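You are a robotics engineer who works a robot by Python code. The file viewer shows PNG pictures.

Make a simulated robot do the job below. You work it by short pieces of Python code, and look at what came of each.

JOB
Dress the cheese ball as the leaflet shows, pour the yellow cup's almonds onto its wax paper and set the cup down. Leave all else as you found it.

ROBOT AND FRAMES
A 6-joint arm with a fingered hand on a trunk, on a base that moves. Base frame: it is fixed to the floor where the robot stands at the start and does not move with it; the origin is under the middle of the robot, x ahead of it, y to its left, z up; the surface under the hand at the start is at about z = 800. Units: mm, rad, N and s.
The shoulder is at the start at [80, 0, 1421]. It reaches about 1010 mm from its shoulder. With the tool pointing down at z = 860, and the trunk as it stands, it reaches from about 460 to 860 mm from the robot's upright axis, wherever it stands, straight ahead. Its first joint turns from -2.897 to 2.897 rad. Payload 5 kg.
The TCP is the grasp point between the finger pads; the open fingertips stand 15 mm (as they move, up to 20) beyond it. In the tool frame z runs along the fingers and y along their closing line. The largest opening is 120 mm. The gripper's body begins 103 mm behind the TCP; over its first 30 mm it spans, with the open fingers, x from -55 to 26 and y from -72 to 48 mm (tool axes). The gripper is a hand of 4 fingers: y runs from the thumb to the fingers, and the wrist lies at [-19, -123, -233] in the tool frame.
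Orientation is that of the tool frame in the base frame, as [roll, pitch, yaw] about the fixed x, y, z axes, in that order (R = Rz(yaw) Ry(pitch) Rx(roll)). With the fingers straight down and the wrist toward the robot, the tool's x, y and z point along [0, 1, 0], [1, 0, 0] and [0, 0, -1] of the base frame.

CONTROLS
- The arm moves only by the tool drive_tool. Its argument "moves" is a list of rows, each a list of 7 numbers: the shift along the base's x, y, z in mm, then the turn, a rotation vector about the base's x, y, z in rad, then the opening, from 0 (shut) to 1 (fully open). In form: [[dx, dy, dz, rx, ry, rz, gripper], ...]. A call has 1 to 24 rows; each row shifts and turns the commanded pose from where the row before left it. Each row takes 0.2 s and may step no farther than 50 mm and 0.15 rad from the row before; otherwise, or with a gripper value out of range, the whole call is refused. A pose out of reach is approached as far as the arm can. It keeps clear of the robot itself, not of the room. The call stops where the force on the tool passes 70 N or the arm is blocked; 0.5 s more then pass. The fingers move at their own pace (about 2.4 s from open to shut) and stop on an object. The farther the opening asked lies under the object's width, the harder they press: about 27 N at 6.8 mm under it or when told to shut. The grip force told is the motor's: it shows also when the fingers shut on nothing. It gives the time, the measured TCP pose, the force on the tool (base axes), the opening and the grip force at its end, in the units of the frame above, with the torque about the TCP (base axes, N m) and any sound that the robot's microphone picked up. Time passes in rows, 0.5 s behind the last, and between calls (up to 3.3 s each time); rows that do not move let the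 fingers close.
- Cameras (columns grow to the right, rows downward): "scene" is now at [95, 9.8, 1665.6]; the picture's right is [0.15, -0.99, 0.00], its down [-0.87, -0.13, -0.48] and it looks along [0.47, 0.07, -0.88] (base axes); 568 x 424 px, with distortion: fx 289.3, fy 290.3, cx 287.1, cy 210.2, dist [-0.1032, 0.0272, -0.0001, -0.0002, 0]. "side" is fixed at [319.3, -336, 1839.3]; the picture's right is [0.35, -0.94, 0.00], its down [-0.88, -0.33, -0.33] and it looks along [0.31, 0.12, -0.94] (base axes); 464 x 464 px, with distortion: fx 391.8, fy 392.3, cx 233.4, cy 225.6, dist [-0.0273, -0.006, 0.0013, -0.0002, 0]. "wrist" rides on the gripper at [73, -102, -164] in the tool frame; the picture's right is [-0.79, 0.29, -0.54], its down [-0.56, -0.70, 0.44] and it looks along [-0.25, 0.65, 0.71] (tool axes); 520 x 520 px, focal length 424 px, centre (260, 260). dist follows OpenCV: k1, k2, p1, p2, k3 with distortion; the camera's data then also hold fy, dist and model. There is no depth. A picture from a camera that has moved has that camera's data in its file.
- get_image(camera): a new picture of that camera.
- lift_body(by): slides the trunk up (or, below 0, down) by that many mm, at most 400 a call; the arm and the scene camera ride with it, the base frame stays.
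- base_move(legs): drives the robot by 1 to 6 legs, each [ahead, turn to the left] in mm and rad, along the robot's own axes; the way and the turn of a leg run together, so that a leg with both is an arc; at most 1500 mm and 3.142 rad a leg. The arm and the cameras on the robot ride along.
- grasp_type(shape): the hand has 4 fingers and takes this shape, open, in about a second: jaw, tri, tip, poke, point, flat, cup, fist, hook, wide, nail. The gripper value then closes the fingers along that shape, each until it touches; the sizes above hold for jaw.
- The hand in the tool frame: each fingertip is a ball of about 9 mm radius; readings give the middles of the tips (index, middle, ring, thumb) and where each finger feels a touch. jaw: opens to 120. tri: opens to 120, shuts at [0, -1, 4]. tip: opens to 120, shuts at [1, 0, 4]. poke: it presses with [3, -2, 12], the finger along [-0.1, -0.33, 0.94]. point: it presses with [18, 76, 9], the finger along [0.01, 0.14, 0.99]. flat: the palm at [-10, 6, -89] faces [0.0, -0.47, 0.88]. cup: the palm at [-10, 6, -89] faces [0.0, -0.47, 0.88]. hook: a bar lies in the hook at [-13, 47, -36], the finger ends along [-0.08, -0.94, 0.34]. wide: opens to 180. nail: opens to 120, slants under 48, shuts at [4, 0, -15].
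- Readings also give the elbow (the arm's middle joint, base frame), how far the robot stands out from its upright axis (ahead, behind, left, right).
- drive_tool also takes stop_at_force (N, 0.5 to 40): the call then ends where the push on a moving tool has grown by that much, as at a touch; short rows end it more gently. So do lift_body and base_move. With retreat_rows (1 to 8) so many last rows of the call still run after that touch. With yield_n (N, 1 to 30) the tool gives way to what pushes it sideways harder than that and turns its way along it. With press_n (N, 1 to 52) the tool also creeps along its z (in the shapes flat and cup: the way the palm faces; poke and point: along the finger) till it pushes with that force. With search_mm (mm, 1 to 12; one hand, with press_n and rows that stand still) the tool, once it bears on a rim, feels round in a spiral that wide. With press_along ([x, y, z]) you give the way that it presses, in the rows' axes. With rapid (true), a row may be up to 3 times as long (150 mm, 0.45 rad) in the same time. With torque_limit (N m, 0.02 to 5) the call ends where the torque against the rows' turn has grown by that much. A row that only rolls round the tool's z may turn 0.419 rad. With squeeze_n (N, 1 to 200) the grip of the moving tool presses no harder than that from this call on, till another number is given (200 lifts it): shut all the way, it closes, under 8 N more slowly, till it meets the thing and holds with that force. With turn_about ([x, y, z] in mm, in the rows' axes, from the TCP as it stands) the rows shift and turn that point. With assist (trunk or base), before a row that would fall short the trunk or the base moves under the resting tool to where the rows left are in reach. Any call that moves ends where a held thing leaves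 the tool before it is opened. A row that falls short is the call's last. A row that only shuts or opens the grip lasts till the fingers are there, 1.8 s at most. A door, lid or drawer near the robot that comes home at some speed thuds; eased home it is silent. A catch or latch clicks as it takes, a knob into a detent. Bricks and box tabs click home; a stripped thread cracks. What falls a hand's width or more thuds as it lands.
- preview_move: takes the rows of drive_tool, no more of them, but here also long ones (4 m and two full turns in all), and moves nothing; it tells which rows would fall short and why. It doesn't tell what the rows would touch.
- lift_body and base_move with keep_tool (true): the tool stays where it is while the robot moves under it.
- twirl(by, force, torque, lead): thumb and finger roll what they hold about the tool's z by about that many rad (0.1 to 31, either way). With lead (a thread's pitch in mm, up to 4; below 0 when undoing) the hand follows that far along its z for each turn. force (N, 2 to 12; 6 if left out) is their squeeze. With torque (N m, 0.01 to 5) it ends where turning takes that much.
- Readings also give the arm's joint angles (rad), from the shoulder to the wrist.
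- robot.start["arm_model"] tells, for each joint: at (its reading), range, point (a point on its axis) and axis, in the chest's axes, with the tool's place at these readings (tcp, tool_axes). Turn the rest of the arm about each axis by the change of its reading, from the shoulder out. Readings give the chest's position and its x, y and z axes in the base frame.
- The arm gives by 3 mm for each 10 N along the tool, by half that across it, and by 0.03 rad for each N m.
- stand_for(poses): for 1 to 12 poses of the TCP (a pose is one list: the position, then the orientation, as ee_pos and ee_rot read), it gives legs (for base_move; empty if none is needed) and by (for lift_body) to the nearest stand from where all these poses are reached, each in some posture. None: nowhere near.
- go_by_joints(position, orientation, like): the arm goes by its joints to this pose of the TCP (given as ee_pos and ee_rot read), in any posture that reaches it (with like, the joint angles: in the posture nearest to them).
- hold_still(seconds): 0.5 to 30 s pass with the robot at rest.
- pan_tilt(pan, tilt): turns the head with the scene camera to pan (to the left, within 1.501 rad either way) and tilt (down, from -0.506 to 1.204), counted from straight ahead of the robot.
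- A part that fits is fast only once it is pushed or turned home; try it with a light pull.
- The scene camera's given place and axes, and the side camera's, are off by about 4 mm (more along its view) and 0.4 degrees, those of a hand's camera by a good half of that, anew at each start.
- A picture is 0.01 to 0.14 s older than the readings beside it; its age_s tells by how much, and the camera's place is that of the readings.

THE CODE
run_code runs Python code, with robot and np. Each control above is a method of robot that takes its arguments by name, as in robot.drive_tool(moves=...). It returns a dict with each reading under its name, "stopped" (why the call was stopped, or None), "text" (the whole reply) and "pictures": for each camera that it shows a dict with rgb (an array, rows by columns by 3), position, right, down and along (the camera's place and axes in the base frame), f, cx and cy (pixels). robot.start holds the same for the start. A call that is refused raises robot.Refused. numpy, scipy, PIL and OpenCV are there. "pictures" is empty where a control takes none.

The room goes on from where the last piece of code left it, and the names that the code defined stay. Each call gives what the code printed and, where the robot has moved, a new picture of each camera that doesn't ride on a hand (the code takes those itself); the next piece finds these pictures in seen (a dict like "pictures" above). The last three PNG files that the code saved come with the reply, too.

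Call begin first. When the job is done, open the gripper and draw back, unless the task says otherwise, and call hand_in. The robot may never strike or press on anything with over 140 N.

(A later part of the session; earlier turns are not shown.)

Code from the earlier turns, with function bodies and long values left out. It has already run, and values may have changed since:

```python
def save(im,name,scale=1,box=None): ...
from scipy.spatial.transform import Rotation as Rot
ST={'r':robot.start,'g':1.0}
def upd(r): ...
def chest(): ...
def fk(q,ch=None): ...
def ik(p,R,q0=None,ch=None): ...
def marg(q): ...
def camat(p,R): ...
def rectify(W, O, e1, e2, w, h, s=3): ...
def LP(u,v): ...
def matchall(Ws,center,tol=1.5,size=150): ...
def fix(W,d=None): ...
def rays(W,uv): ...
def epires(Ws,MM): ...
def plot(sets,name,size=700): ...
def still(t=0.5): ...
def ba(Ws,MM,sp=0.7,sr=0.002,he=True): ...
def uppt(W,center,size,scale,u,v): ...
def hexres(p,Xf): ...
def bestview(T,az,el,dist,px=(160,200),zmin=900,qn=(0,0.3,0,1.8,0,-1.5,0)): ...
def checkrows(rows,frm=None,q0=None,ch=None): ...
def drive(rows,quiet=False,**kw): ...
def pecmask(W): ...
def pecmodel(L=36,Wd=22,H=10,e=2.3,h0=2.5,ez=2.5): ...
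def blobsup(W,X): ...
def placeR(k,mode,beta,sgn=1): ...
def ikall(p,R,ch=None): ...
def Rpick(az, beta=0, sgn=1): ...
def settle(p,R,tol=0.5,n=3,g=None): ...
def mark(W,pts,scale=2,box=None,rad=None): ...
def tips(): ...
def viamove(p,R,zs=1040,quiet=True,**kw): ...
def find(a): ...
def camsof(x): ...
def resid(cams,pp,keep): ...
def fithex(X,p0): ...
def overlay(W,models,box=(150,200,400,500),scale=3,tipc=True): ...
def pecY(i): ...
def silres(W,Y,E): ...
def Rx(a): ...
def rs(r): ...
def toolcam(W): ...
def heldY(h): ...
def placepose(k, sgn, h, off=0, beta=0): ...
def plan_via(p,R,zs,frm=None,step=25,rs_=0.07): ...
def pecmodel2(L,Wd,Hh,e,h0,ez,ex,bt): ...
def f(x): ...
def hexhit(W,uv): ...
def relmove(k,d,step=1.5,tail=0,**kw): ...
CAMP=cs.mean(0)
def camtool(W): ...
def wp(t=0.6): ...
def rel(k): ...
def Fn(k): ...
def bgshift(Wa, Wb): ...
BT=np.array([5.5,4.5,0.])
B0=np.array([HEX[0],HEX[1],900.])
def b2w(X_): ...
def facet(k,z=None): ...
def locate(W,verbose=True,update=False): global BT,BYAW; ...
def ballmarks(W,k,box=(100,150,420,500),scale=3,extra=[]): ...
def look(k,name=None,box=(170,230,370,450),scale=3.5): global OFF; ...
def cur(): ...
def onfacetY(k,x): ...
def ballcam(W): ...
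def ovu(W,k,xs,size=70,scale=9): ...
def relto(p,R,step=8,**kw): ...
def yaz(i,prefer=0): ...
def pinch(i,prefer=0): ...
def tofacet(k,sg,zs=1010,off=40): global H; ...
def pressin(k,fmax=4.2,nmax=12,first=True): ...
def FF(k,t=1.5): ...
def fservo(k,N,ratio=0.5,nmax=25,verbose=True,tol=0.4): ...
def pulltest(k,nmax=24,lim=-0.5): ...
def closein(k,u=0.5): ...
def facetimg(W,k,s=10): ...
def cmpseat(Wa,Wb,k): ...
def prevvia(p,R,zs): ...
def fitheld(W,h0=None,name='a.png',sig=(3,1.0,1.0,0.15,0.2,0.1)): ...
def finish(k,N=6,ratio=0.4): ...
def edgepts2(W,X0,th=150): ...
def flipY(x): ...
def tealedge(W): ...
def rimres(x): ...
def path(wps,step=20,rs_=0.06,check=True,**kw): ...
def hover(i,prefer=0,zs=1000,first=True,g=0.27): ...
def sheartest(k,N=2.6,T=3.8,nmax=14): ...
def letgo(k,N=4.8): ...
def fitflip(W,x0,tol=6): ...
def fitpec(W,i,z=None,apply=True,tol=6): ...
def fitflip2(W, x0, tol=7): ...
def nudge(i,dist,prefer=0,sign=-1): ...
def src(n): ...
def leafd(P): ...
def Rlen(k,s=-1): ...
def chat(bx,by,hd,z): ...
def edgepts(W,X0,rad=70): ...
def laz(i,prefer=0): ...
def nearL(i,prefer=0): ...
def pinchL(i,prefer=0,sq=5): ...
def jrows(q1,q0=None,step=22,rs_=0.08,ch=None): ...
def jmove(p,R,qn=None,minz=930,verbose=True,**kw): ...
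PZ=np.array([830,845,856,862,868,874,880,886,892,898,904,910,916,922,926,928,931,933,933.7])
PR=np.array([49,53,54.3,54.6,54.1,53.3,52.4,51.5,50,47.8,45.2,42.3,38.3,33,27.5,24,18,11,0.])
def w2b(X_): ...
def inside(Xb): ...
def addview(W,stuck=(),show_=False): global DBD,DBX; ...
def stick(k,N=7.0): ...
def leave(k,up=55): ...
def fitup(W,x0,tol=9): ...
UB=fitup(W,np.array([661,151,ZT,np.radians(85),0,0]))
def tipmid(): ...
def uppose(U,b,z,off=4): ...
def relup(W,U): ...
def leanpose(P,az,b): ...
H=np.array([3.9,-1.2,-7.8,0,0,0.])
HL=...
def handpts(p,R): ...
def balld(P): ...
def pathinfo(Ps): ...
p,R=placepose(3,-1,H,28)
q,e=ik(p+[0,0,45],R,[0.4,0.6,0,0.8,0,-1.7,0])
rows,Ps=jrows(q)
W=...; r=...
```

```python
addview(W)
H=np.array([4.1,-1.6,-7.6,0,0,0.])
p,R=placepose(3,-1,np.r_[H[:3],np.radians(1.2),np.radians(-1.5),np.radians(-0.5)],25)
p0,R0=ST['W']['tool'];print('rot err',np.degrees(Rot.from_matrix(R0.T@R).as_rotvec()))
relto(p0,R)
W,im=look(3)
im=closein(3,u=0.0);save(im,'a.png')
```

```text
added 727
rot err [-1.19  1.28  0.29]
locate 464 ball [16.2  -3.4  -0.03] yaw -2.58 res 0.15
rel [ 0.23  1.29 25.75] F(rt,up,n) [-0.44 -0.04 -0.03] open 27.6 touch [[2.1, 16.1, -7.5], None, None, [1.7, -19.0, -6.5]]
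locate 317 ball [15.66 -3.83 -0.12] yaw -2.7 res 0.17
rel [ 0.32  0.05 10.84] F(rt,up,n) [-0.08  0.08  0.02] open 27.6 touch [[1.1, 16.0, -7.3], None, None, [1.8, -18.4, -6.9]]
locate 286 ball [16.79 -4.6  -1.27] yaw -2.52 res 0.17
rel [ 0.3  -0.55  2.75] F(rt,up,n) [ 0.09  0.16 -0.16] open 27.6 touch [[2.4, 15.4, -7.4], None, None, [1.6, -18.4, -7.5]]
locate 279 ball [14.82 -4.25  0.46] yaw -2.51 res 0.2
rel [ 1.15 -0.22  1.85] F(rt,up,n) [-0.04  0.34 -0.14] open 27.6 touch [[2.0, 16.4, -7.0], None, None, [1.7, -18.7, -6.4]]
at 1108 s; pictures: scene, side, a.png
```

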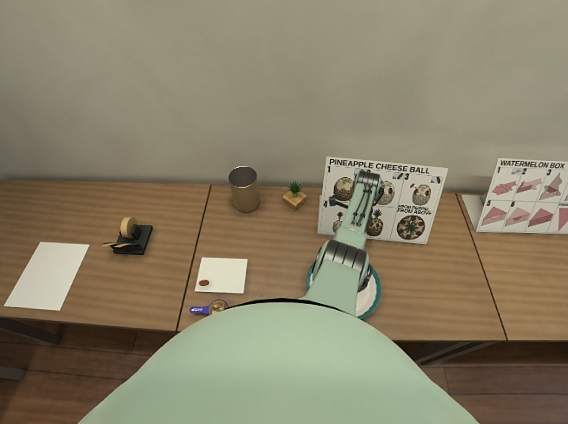

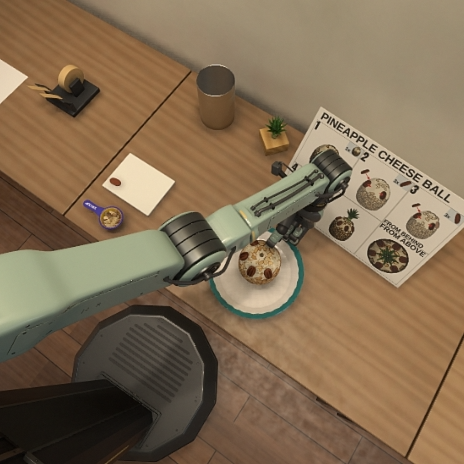

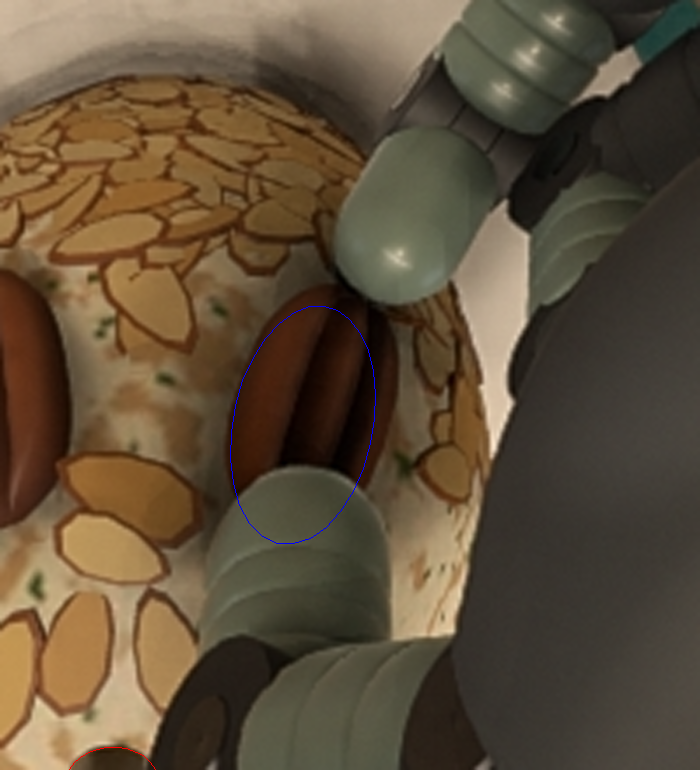

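```python
relmove(3,[-0.6,0.6,0])
stick(3)
```

```text
0 [ 0.   0.  -0.6] [ 0.15  0.08 -0.03] 27.4  []
1 [ 0.   0.  -0.6] [ 0.16 -0.35  0.39] 27.4  []
2 [ 0.   0.  -0.6] [ 0.23 -0.42  0.44] 27.4  []
3 [ 0.   0.  -0.6] [0.18 1.45 3.12] 27.4  []
4 [ 0.03 -0.14 -0.45] [-0.14  1.41  2.81] 27.4  []
5 [-0.02 -0.12 -0.45] [-0.05  1.43  2.85] 27.4  []
6 [-0.01 -0.12 -0.45] [0.01 1.03 4.08] 27.5  []
7 [ 0.   -0.33 -0.45] [-0.14  2.78  5.55] 27.3  []
8 [-0.02 -0.08 -0.45] [0.25 3.13 5.34] 27.3  []
9 [ 0.04  0.01 -0.45] [0.3  2.98 5.08] 27.3  []
10 [ 0.05  0.   -0.45] [0.39 2.56 5.35] 27.3  []
11 [ 0.06 -0.12 -0.45] [-0.69  1.95  6.01] 27.8  []
12 [-0.1  -0.26 -0.45] [-0.73  4.16  7.16] 27.9  []
locate 280 ball [14.05 -4.08 -0.26] yaw -2.75 res 0.19
rel [-0.44  0.03 -0.16] F(rt,up,n) [-0.83  3.7   7.63] open 27.9 touch [[2.8, 17.0, -6.9], None, None, [1.6, -18.0, -6.8]]
  pos [605.3, -327.4, 902.7] F [3.6, -1.2, 6.9] [4.33, -2.15, 7.02] open 27.9 gf 5.4 tips [4.1, 23.5, -14.8] [3.3, -25.1, -16.3] touch [[2.8, 17.0, -6.9], None, None, [1.6, -18.0, -6.8]] None 
  pos [605.2, -327.4, 902.6] F [0.0, -0.4, -0.3] [0.54, -0.36, 0.47] open 35.7 gf 0.0 tips [3.2, 27.2, -14.8] [3.3, -28.7, -16.5] touch None None 
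locate 303 ball [14.54 -3.57 -0.39] yaw -2.73 res 0.19
rel [-0.43 -0.03 -0.24] F(rt,up,n) [-0.06  0.14 -0.09] open 35.7 touch None
  pos [605.3, -327.4, 902.6] F [-0.1, 0.2, -0.2] [-0.16, -0.02, 0.08] open 35.7 gf 0.1 tips [3.2, 27.2, -14.8] [3.3, -28.7, -16.5] touch None None
at 1127 s; pictures: scene, side, a.png, b.png
```

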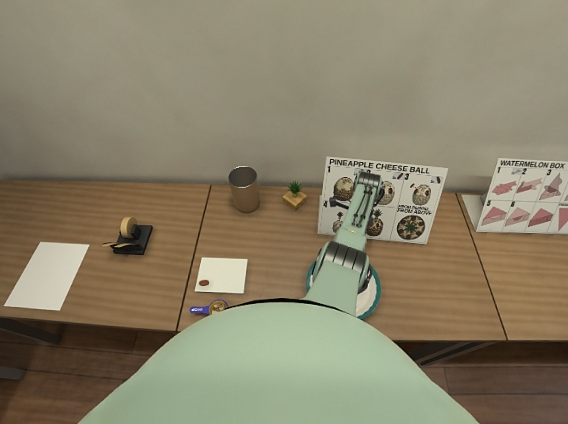

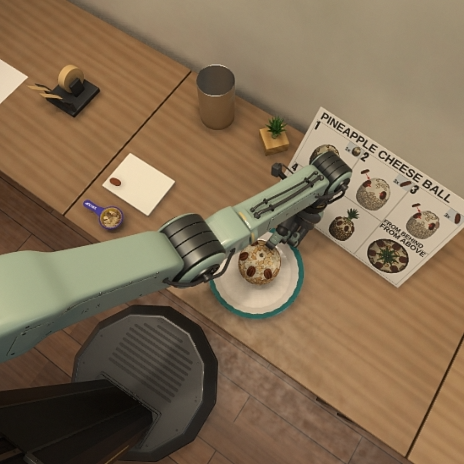

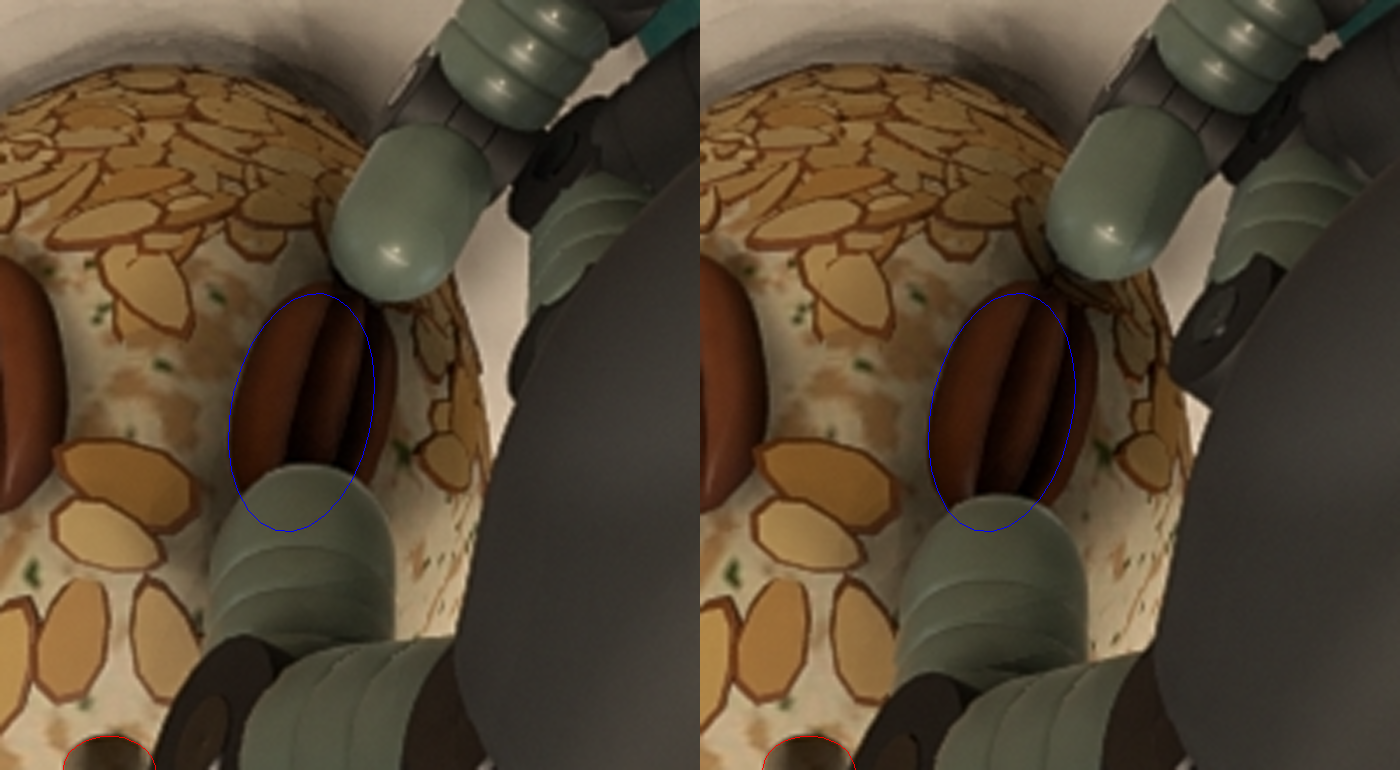

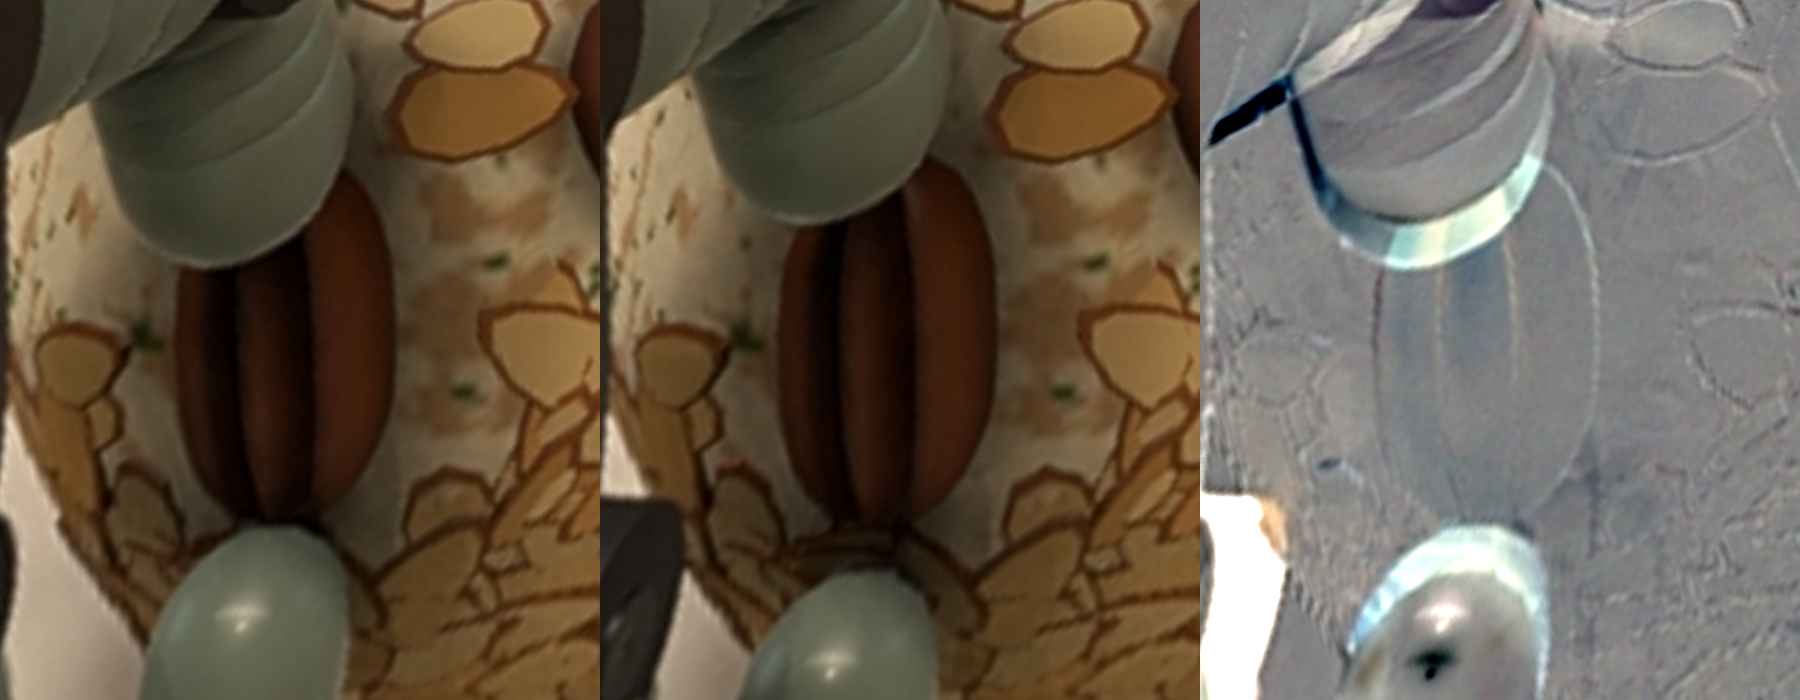

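```python
def leave(k,back=28,up=45):
    r=drive([[0,0,0,0,0,0,0.36]],True);rs(r)
    relmove(k,[0,0,10],step=2);relmove(k,[0,0,back-10],step=6)
    W4,im4=look(k,'a.png',(60,170,420,520),2.5)
    addview(W4)
    p,R=cur();r=path([(p+[0,0,up],R)],step=12);rs(r)
    W5,im5=look(k,'b.png',(0,120,420,520),2)
    addview(W5)
leave(3)
r=jmove(np.array([660,60,1000.]),Rpick(-5),minz=900);rs(r)
```

```text
pos [605.3, -327.4, 902.6] F [0.3, 0.7, -0.4] [-0.24, 0.1, -0.1] open 42.2 gf 0.1 tips [3.1, 30.9, -14.3] [2.0, -31.4, -16.1] touch None None 
locate 395 ball [14.86 -3.61 -0.65] yaw -2.75 res 0.17
rel [ 0.46 -1.52 23.14] F(rt,up,n) [-0.26  0.16  0.07] open 42.4 touch None
added 731
  pos [625.9, -334.3, 957.6] F [-0.7, 0.1, 0.1] None open 42.4 gf 0.0 tips [3.1, 30.9, -14.3] [2.0, -31.4, -16.1] touch None None 
locate 435 ball [13.91 -3.76  0.65] yaw -2.89 res 0.18
rel [ 0.49 37.34 46.1 ] F(rt,up,n) [ 0.09 -0.31  0.06] open 42.4 touch None
added 694
q [-0.5  -0.06  0.    2.13 -0.23 -1.46  0.34]
n 25 min z 896.0 leaf 62.0 ball 48.0 tcp [[626.0, -333.0, 958.0], [666.0, -273.0, 932.0], [694.0, -207.0, 919.0], [707.0, -137.0, 919.0], [706.0, -67.0, 932.0], [690.0, -0.0, 959.0], [660.0, 60.0, 1000.0]]
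Traceback (most recent call last):
  File "code145", line 10, in <module>
    r=jmove(np.array([660,60,1000.]),Rpick(-5),minz=900);rs(r)
  File "code119", line 11, in jmove
    assert HP[:,2].min()>minz and leafd(HP).min()>45,'unsafe'
           ^^^^^^^^^^^^^^^^^^^^^^^^^^^^^^^^^^^^^^^^^
AssertionError: unsafe
at 1132 s; pictures: scene, side, a.png, b.png
```

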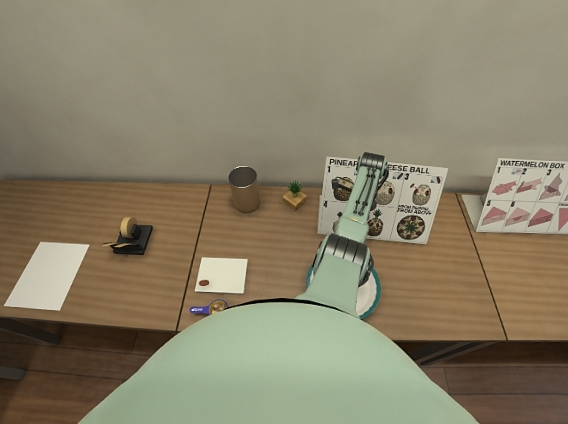

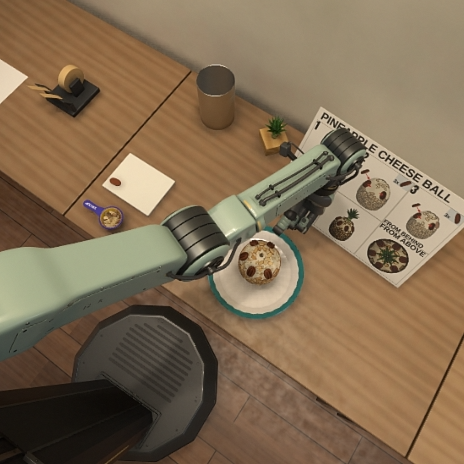

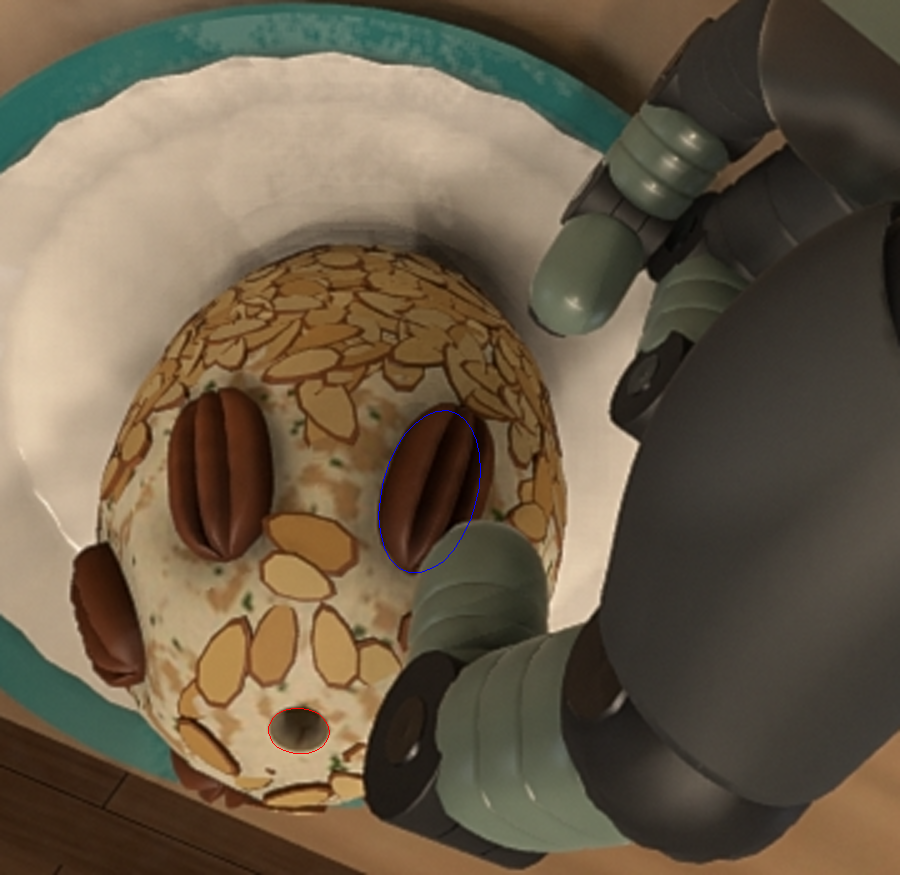

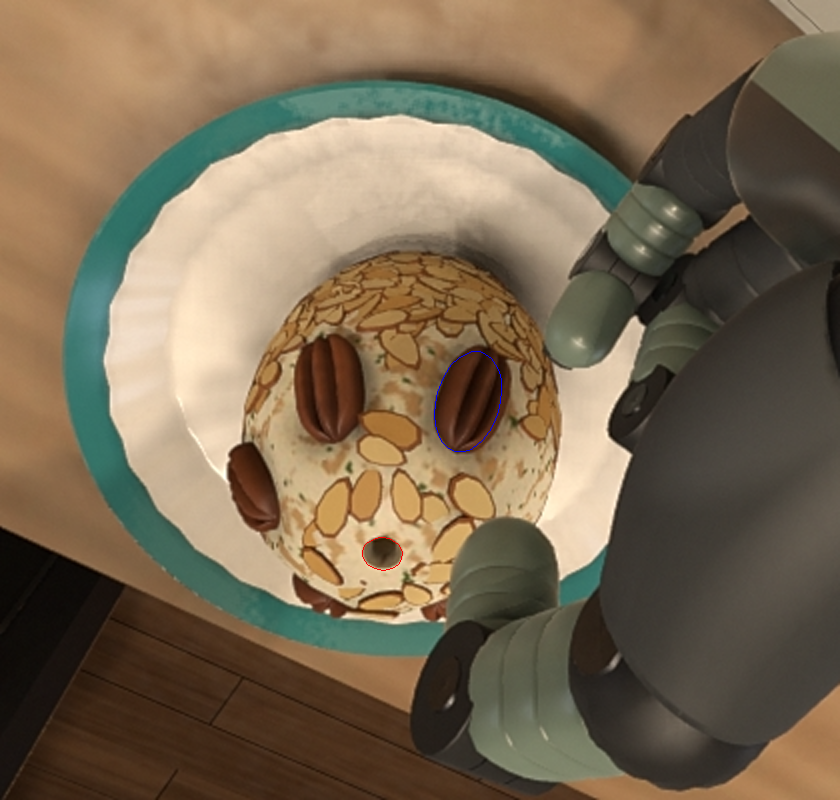

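```python
r=jmove(np.array([660,60,1000.]),Rpick(-5),minz=880);rs(r)
assert cur()[0][2]>990
r=upd(robot.lift_body(by=-65));print(chest()[0],r['ee_pos'])
r=upd(robot.grasp_type(shape='tip'));ST['g']=1.0
r=drive([[0,0,0,0,0,0,0.30]],True)
r=path([([660,140,890.],Rpick(-5))],step=20);rs(r)
W=fix(wp());UB=fitup(W,UB);save(overlay(W,[flipY(UB)],(60,220,360,480),3,False),'a.png')
for z in (890,840,821):
    p,R=uppose(UB,57,z);q,e=ik(p,R,[-0.5,0.6,0,0.6,-1.1,-1.2,0.6]);print(q,e,(p+R@CAMP).round(),fk(q)[2].round().tolist())
```

```text
q [-0.5  -0.06  0.    2.13 -0.23 -1.46  0.34]
n 25 min z 896.0 leaf 62.0 ball 48.0 tcp [[626.0, -333.0, 958.0], [666.0, -273.0, 932.0], [694.0, -207.0, 919.0], [707.0, -137.0, 919.0], [706.0, -67.0, 932.0], [690.0, -0.0, 959.0], [660.0, 60.0, 1000.0]]
  pos [662.0, 59.6, 999.4] F [0.0, -0.2, 0.2] None open 42.4 gf 0.1 tips [3.1, 30.9, -14.3] [2.0, -31.4, -16.1] touch None None 
[ 141.8  -29.5 1449.8] [661.5, 60.3, 934.1]
  pos [660.2, 140.7, 890.7] F [0.6, -0.2, 0.1] None open 36.9 gf 0.0 tips [-0.1, 26.7, 5.6] [-0.2, -27.5, 3.2] touch None None 
up [661.88 151.28 819.23] [83.53 -1.42  2.3 ] 137 0.34
[-1.07  0.38  0.    1.15 -1.1  -1.78  0.52] 2.455808750847341e-13 [582. 346. 921.] [[220.0, -45.0, 1555.0], [220.0, -45.0, 1450.0], [250.0, -11.0, 1337.0], [343.0, 98.0, 1087.0], [412.0, 180.0, 1044.0], [562.0, 356.0, 1036.0], [598.0, 304.0, 1005.0]]
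[-1.07  0.42  0.    0.94 -1.08 -1.69  0.67] 2.881241099410212e-13 [582. 346. 871.] [[220.0, -45.0, 1555.0], [220.0, -45.0, 1450.0], [253.0, -7.0, 1339.0], [352.0, 109.0, 1095.0], [415.0, 184.0, 1034.0], [562.0, 356.0, 986.0], [598.0, 304.0, 955.0]]
[-1.07  0.45  0.    0.83 -1.07 -1.66  0.74] 1.668244068181042e-12 [582. 346. 852.] [[220.0, -45.0, 1555.0], [220.0, -45.0, 1450.0], [255.0, -5.0, 1340.0], [358.0, 116.0, 1100.0], [418.0, 187.0, 1032.0], [562.0, 356.0, 967.0], [598.0, 304.0, 936.0]]
at 1144 s; pictures: scene, side, a.png
```

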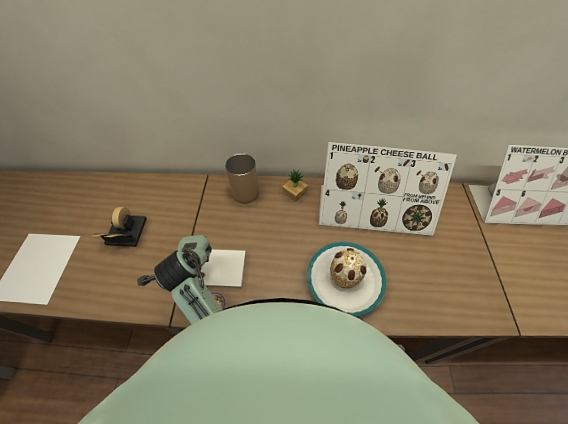

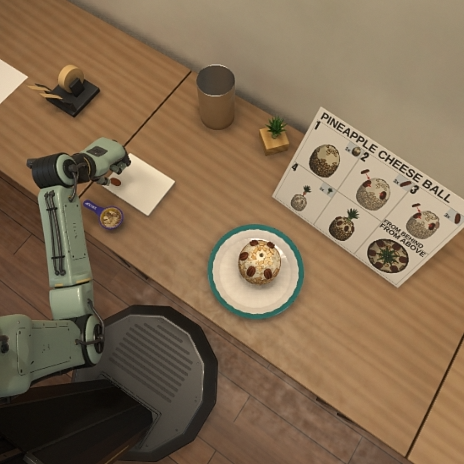

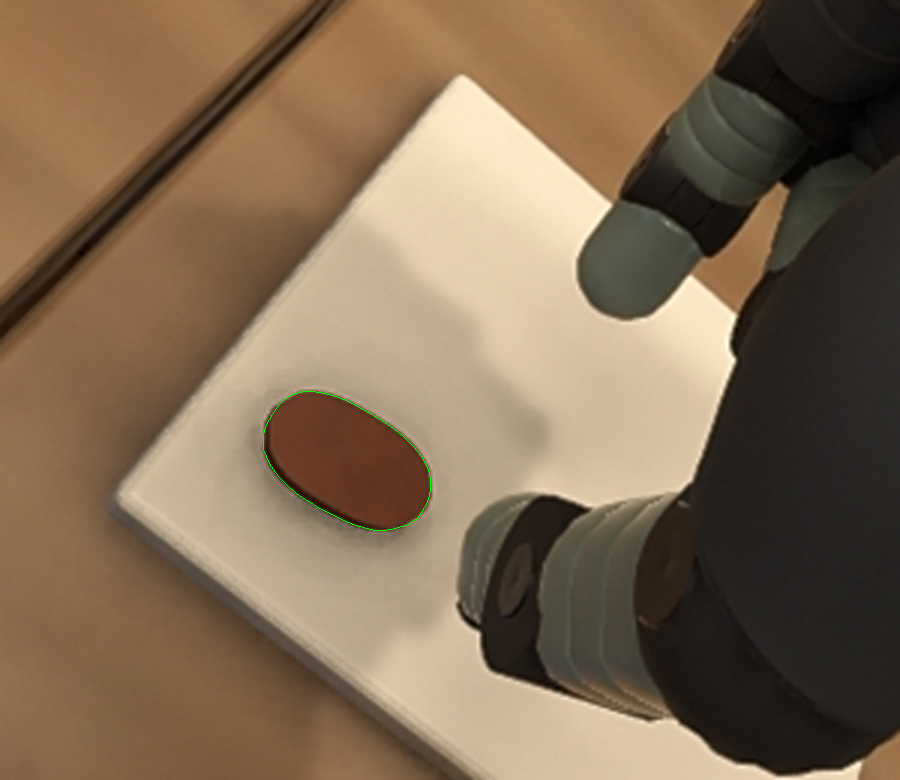

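```python
T=toolcam(W)
def onx(T,uv,x):
    d=rays(T,np.array([uv],float))[0];t=(x-T['position'][0])/d[0];return T['position']+d*t
for nm,uv,x in (('ip',(232,413),11),('mcp',(282,409),14),('ipedge',(225,442),5),('mcpedge',(300,470),10),('base',(350,477),5)):
    P=onx(T,uv,x);p,R=uppose(UB,57,821);print(nm,P.round(),(p+R@P).round())
S=seen['side']
save(rectify(S,np.array([700,260,836.]),np.array([0,-1.,0]),np.array([-1.,0,0]),220,200,4),'a.png')
```

```text
ip [ 11. -40. -19.] [626. 184. 825.]
mcp [ 14. -48. -58.] [622. 219. 843.]
ipedge [  5. -47.  -8.] [618. 173. 824.]
mcpedge [ 10. -64. -67.] [607. 227. 852.]
base [  5. -64. -79.] [607. 234. 863.]
at 1144 s; pictures: a.png
```

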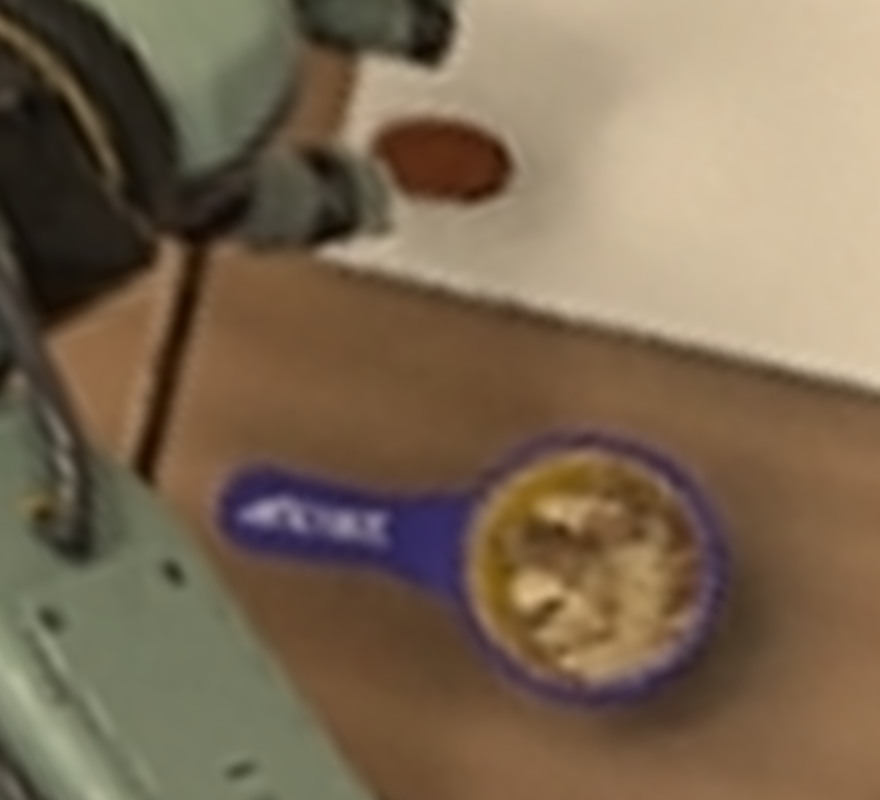

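```python
UB[4:]=0
p,R=uppose(UB,57,890);p2,_=uppose(UB,57,840)
r=drive([[0,0,0,0,0,0,0.27]],True)
r=path([(p,R),(p2,R)],step=12,rs_=0.07,stop_at_force=5);rs(r)
W=fix(wp());m,e,w,o=relup(W,UB);save(overlay(W,[flipY(UB)+o],(130,200,400,480),3,False),'a.png')
if not r['stopped'] and np.linalg.norm(o)<5:
    v=e*4+np.array([0,0,6])-m
    r=drive([[*map(float,v/5),0,0,0,ST['g']]]*5,True,stop_at_force=2.5);rs(r)
    W=fix(wp());m,e,w,o=relup(W,UB);save(overlay(W,[flipY(UB)+o],(130,200,400,480),3,False),'b.png');rs(ST['r'])
```

```text
pos [662.2, 157.3, 842.8] F [1.2, -0.4, 0.0] None open 34.2 gf 0.1 tips [0.8, 26.5, 5.3] [-0.2, -27.4, 2.4] touch None None 
off [-0.19 -0.65  2.21] n 84 tips rel top centre (along,across,up) [ 5.22 -1.09 20.39]
  pos [663.7, 157.7, 827.1] F [0.0, 0.6, 0.4] None open 34.2 gf 0.0 tips [0.8, 26.5, 5.3] [-0.2, -27.4, 2.4] touch None None 
off [ 0.02 -0.01  0.13] n 87 tips rel top centre (along,across,up) [3.44 0.44 5.29]
  pos [663.5, 157.5, 826.9] F [-0.5, 0.7, -0.2] [0.2, 0.08, 0.06] open 34.2 gf 0.0 tips [0.8, 26.5, 5.3] [-0.2, -27.4, 2.4] touch None None
at 1153 s; pictures: scene, side, a.png, b.png
```

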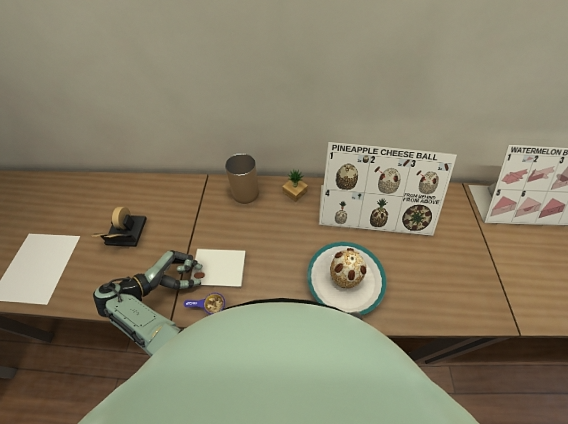

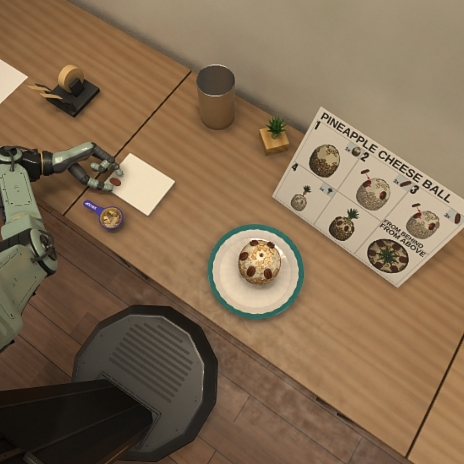

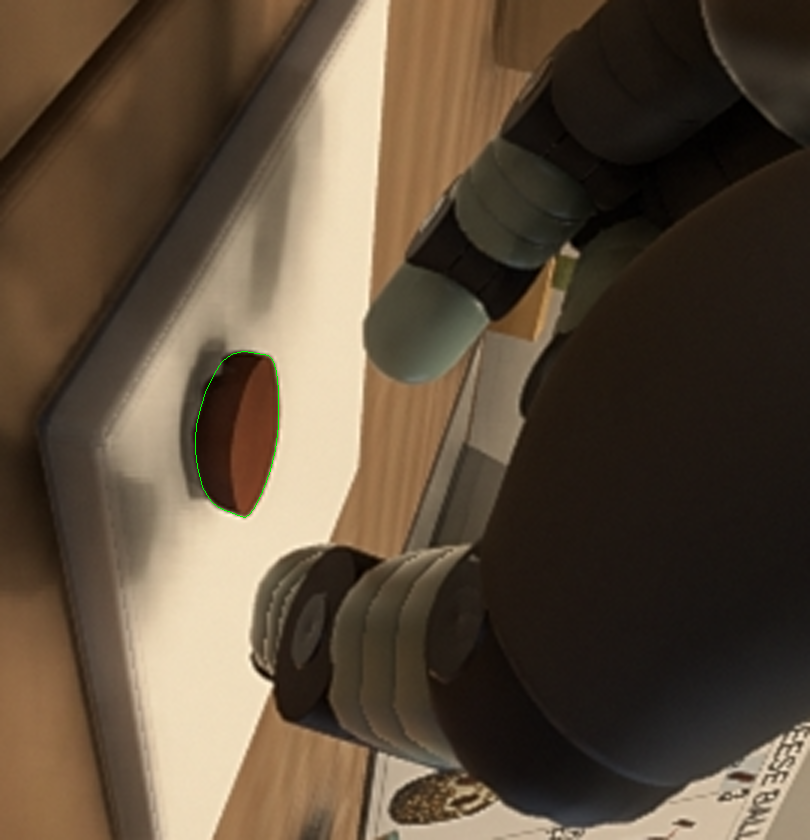

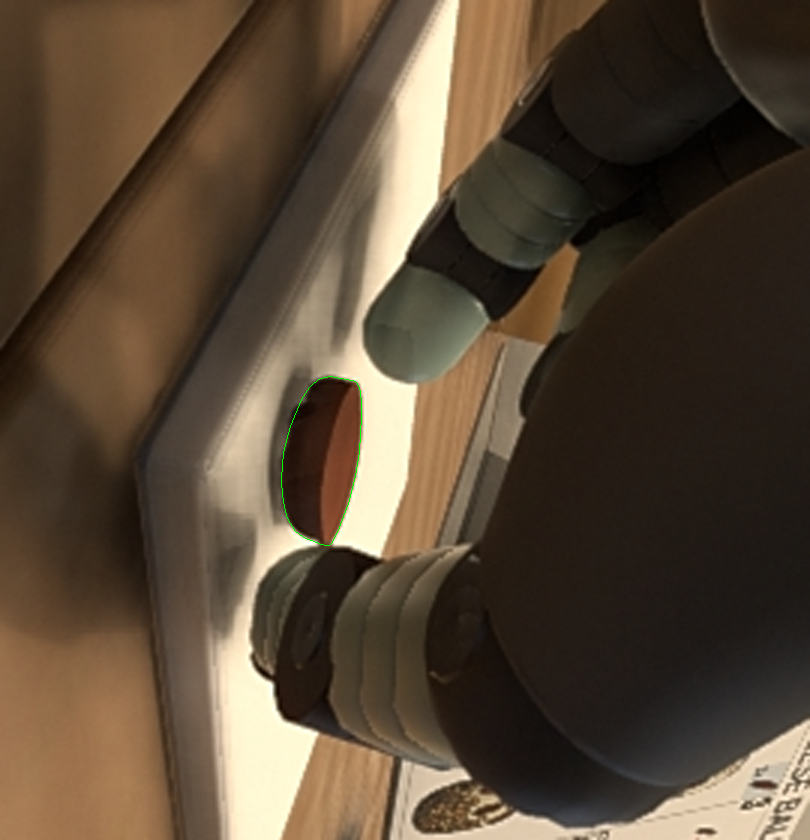

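```python
r=drive([[*map(float,e*0.12-w*0.05+[0,0,-0.65]),0,0,0,ST['g']]]*8,True,stop_at_force=1.3);rs(r)
W=fix(wp());m,e,w,o=relup(W,UB);rs(ST['r'])
if m[2]<2.4:
    r=drive([[0,0,0,0,0,0,0.0]]*3,True,squeeze_n=3);rs(r)
    W1=fix(wp());rs(ST['r'])
    r=drive([[0,0,3,0,0,0,0.0]]*4,True);rs(r)
    W2=fix(wp());rs(ST['r'])
    save(np.hstack([overlay(W_,[],(180,230,360,450),2.8,False) for W_ in (W,W1,W2)]),'a.png')
```

```text
pos [662.9, 158.6, 823.9] rot [-3.134, 0.991, 1.466] F [0.0, 0.9, 0.5] M [-0.02, -0.02, 0.03] open 34.2 gf 0.1 q [-1.063, 0.443, 0.0, 0.85, -1.066, -1.658, 0.73] stop stopped in row 8: the force on the tool changed by as much as was asked; the commanded pose now lies on the row's line, as far along as the tool got
    {'touch': [[4.6, 27.6, 16.0], None, None, None], "joints allow a turn about the tool's z of": [0.175, -1.92], 'stopped in row 8': "the force on the tool changed by as much as was asked; the commanded pose now lies on the row's line, as far along as the tool got"}
  pos [662.9, 158.6, 823.9] F [0.0, 0.9, 0.5] None open 34.2 gf 0.1 tips [0.9, 25.4, 5.7] [-0.2, -27.4, 2.4] touch [[4.6, 27.6, 16.0], None, None, None] None stopped in row 8: the force on the tool 
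off [ 0.28 -0.2   1.83] n 81 tips rel top centre (along,across,up) [3.6  0.64 1.76]
  pos [663.0, 158.6, 823.8] F [-0.1, 0.3, 0.6] [0.28, -0.08, 0.65] open 33.9 gf 0.1 tips [0.3, 24.7, 5.2] [-0.2, -26.4, 3.0] touch [None, None, None, [4.9, -29.8, 15.4]] None 
  pos [664.5, 159.1, 825.8] F [1.0, -0.6, 2.5] [0.64, -0.13, 2.04] open 13.1 gf 3.3 tips [2.1, 17.0, 6.1] [0.1, -19.5, 4.5] touch [[3.5, 15.8, 12.8], None, None, [2.0, -10.1, 4.9]] None 
  pos [664.3, 159.0, 825.6] F [1.7, -0.3, 2.3] [1.15, -0.51, 2.96] open 14.8 gf 3.0 tips [2.0, 15.6, 4.5] [-0.7, -19.4, 3.7] touch [[3.3, 12.8, 10.8], None, None, [1.9, -11.2, 5.2]] None 
  pos [662.9, 157.9, 834.9] F [-0.8, 0.3, 0.1] None open 15.1 gf 2.8 tips [2.0, 15.6, 4.5] [1.1, -18.6, 3.6] touch [[2.3, 8.4, 5.5], None, None, [2.5, -11.3, 4.7]] None 
  pos [662.9, 157.8, 834.9] F [-0.3, -0.4, -0.5] [-0.36, 0.04, -0.57] open 15.1 gf 3.3 tips [2.0, 15.6, 4.5] [1.1, -18.6, 3.6] touch [[2.2, 7.7, 4.7], None, None, [2.5, -11.8, 5.3]] None
at 1159 s; pictures: scene, side, a.png
```

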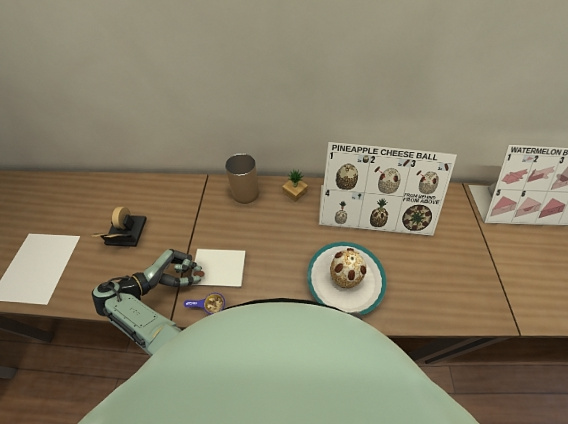

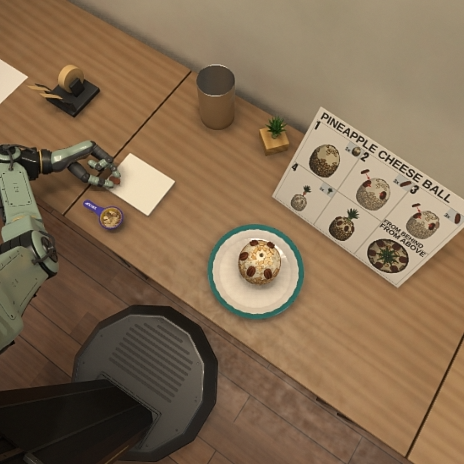

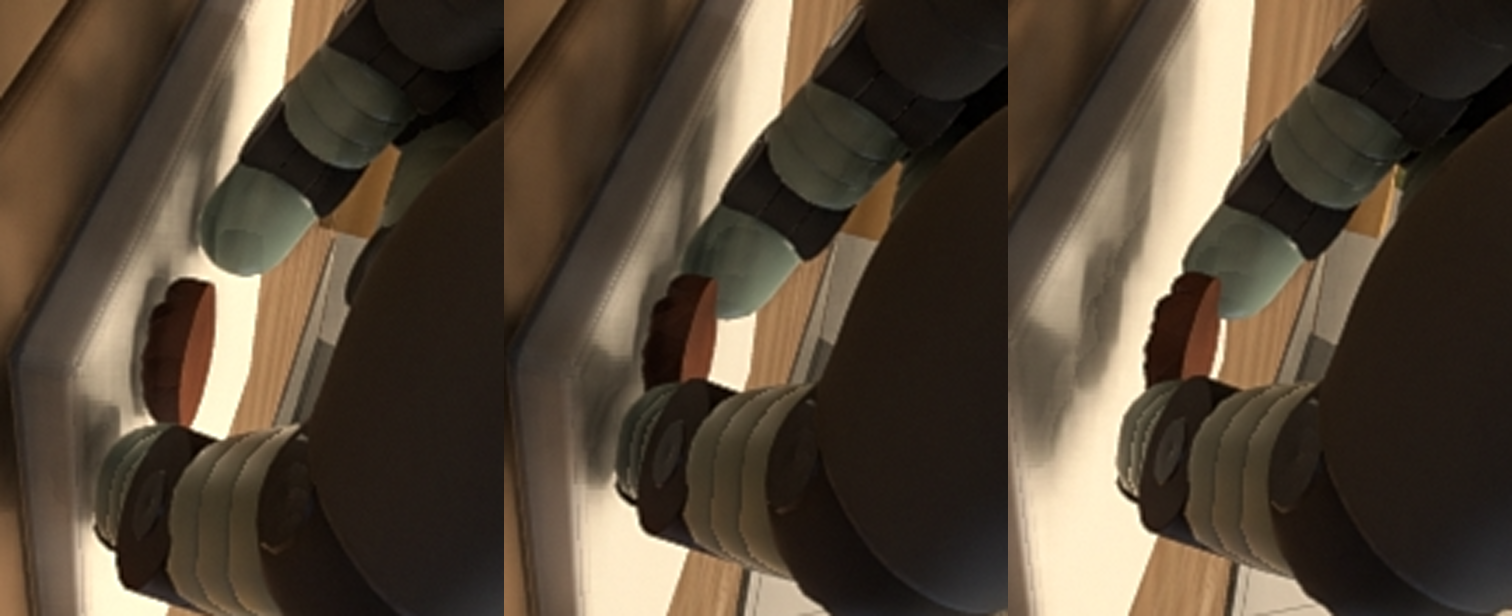

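```python
azB=np.degrees(UB[3])-90
P0=np.array([690,120,866]);P1=np.array([672,51,858.])
wps=[leanpose([663,155,866],azB,57),leanpose(P0,azB,57)]+[leanpose(P0+(P1-P0)*t,azB+(-10-azB)*t,57-117*t) for t in np.linspace(0,1,9)[1:]]
r=path(wps,step=10,rs_=0.065);rs(r)
W=fix(wp());save(W['rgb'],'a.png',3,(130,230,420,520))
if not r['stopped'] and ST['r']['opening']>8:
    r=drive([[0,0,-4,0,0,0,0.0]]*5,True,stop_at_force=2);rs(r)
    if not r['stopped']:
        r=drive([[0,0,-1,0,0,0,0.0]]*12,True,stop_at_force=1.3);rs(r)
    W=fix(wp());save(W['rgb'],'b.png',3,(130,230,420,520));rs(ST['r']);print(W['tool'][0]+W['tool'][1]@tipmid())
```

```text
pos [673.2, 48.0, 859.0] F [0.3, -0.5, 0.2] None open 15.2 gf 3.1 tips [2.0, 15.6, 4.5] [1.1, -18.6, 3.6] touch [[1.5, 7.7, 5.5], None, None, [3.0, -10.4, 5.2]] None 
  pos [674.1, 46.3, 841.7] F [-0.3, 0.3, 0.5] None open 15.2 gf 2.8 tips [2.0, 15.6, 4.5] [1.1, -18.6, 3.6] touch [[1.4, 7.9, 4.7], None, None, [3.3, -11.8, 4.9]] None 
pos [672.3, 45.9, 830.4] rot [-3.132, -1.047, 1.387] F [0.0, 0.1, 0.5] M [-0.02, 0.01, -0.01] open 15.3 gf 2.7 q [0.113, -0.127, 0.0, 1.482, 1.213, -0.96, -0.307] stop stopped in row 12: the force on the tool changed by as much as was asked; the commanded pose now lies on the row's line, as far along as the tool got
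    {'touch': [[2.3, 7.2, 4.1], None, None, [4.0, -10.6, 4.7]], "joints allow a turn about the tool's z of": [2.443, -1.396], 'stopped in row 12': "the force on the tool changed by as much as was asked; the commanded pose now lies on the row's line, as far along as the tool got"}
  pos [672.3, 45.9, 830.4] F [0.0, 0.1, 0.5] None open 15.3 gf 2.7 tips [2.0, 15.6, 4.5] [1.1, -18.6, 3.6] touch [[2.3, 7.2, 4.1], None, None, [4.0, -10.6, 4.7]] None stopped in row 12: the force on the tool
  pos [672.3, 46.0, 830.4] F [0.8, -0.6, 0.2] [0.07, -0.37, 0.24] open 15.3 gf 2.9 tips [2.0, 15.6, 4.5] [1.1, -18.6, 3.6] touch [[1.8, 8.3, 4.8], None, None, [3.4, -10.8, 5.3]] None 
[672.02  50.34 828.47]
at 1174 s; pictures: scene, side, a.png, b.png
```

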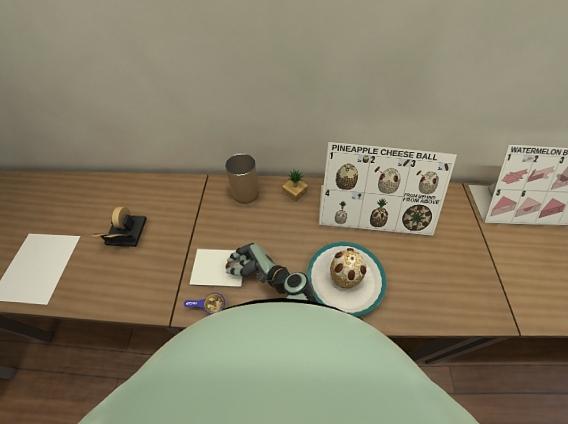

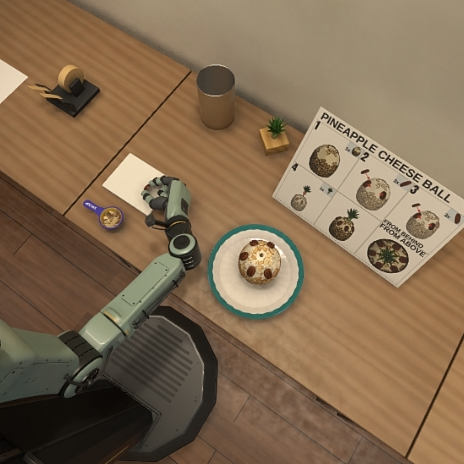

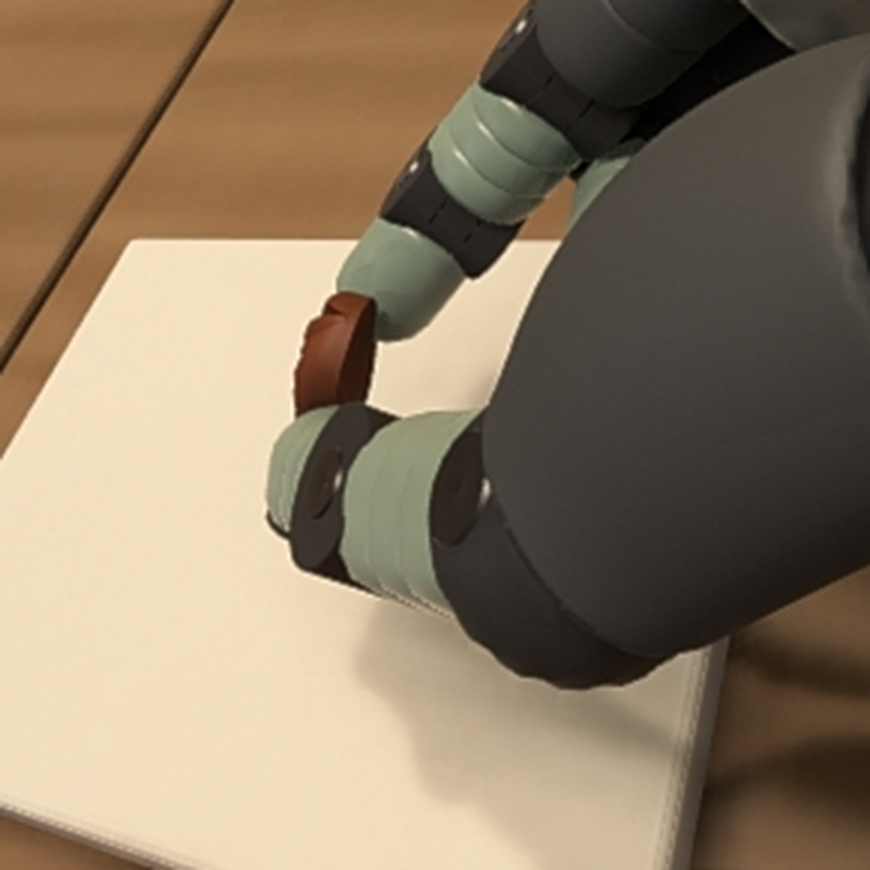

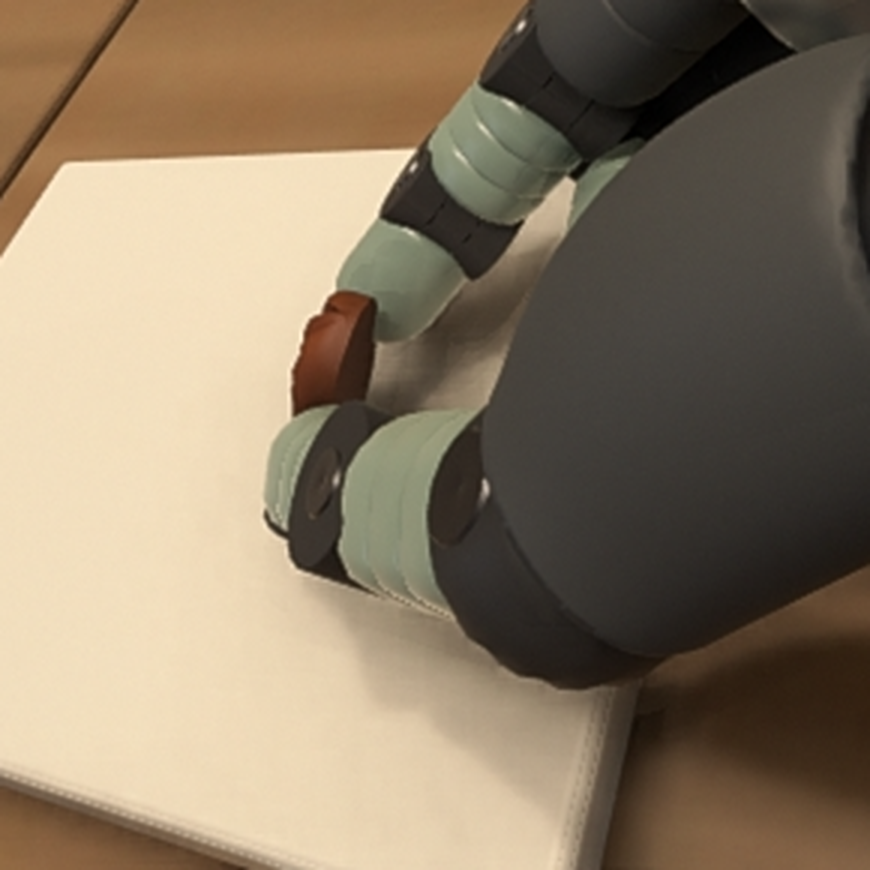

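```python
r=drive([[0,0,0,0,0,0,0.3]],True);rs(r)
W=fix(wp());save(W['rgb'],'w.png',3,(130,230,420,520))
r=drive([[0,0,10,0,0,0,0.3]]*7,True);rs(r)
```

```text
pos [672.4, 46.0, 830.4] F [-0.7, -0.3, 0.2] [-0.02, -0.16, 0.16] open 35.4 gf 0.0 tips [0.6, 27.9, 4.7] [0.2, -28.9, 4.1] touch None None 
  pos [671.0, 47.1, 899.9] F [-0.1, -0.2, 0.3] None open 35.9 gf 0.0 tips [0.6, 27.9, 4.7] [0.2, -28.9, 4.1] touch None None
at 1178 s; pictures: scene, side, w.png
```

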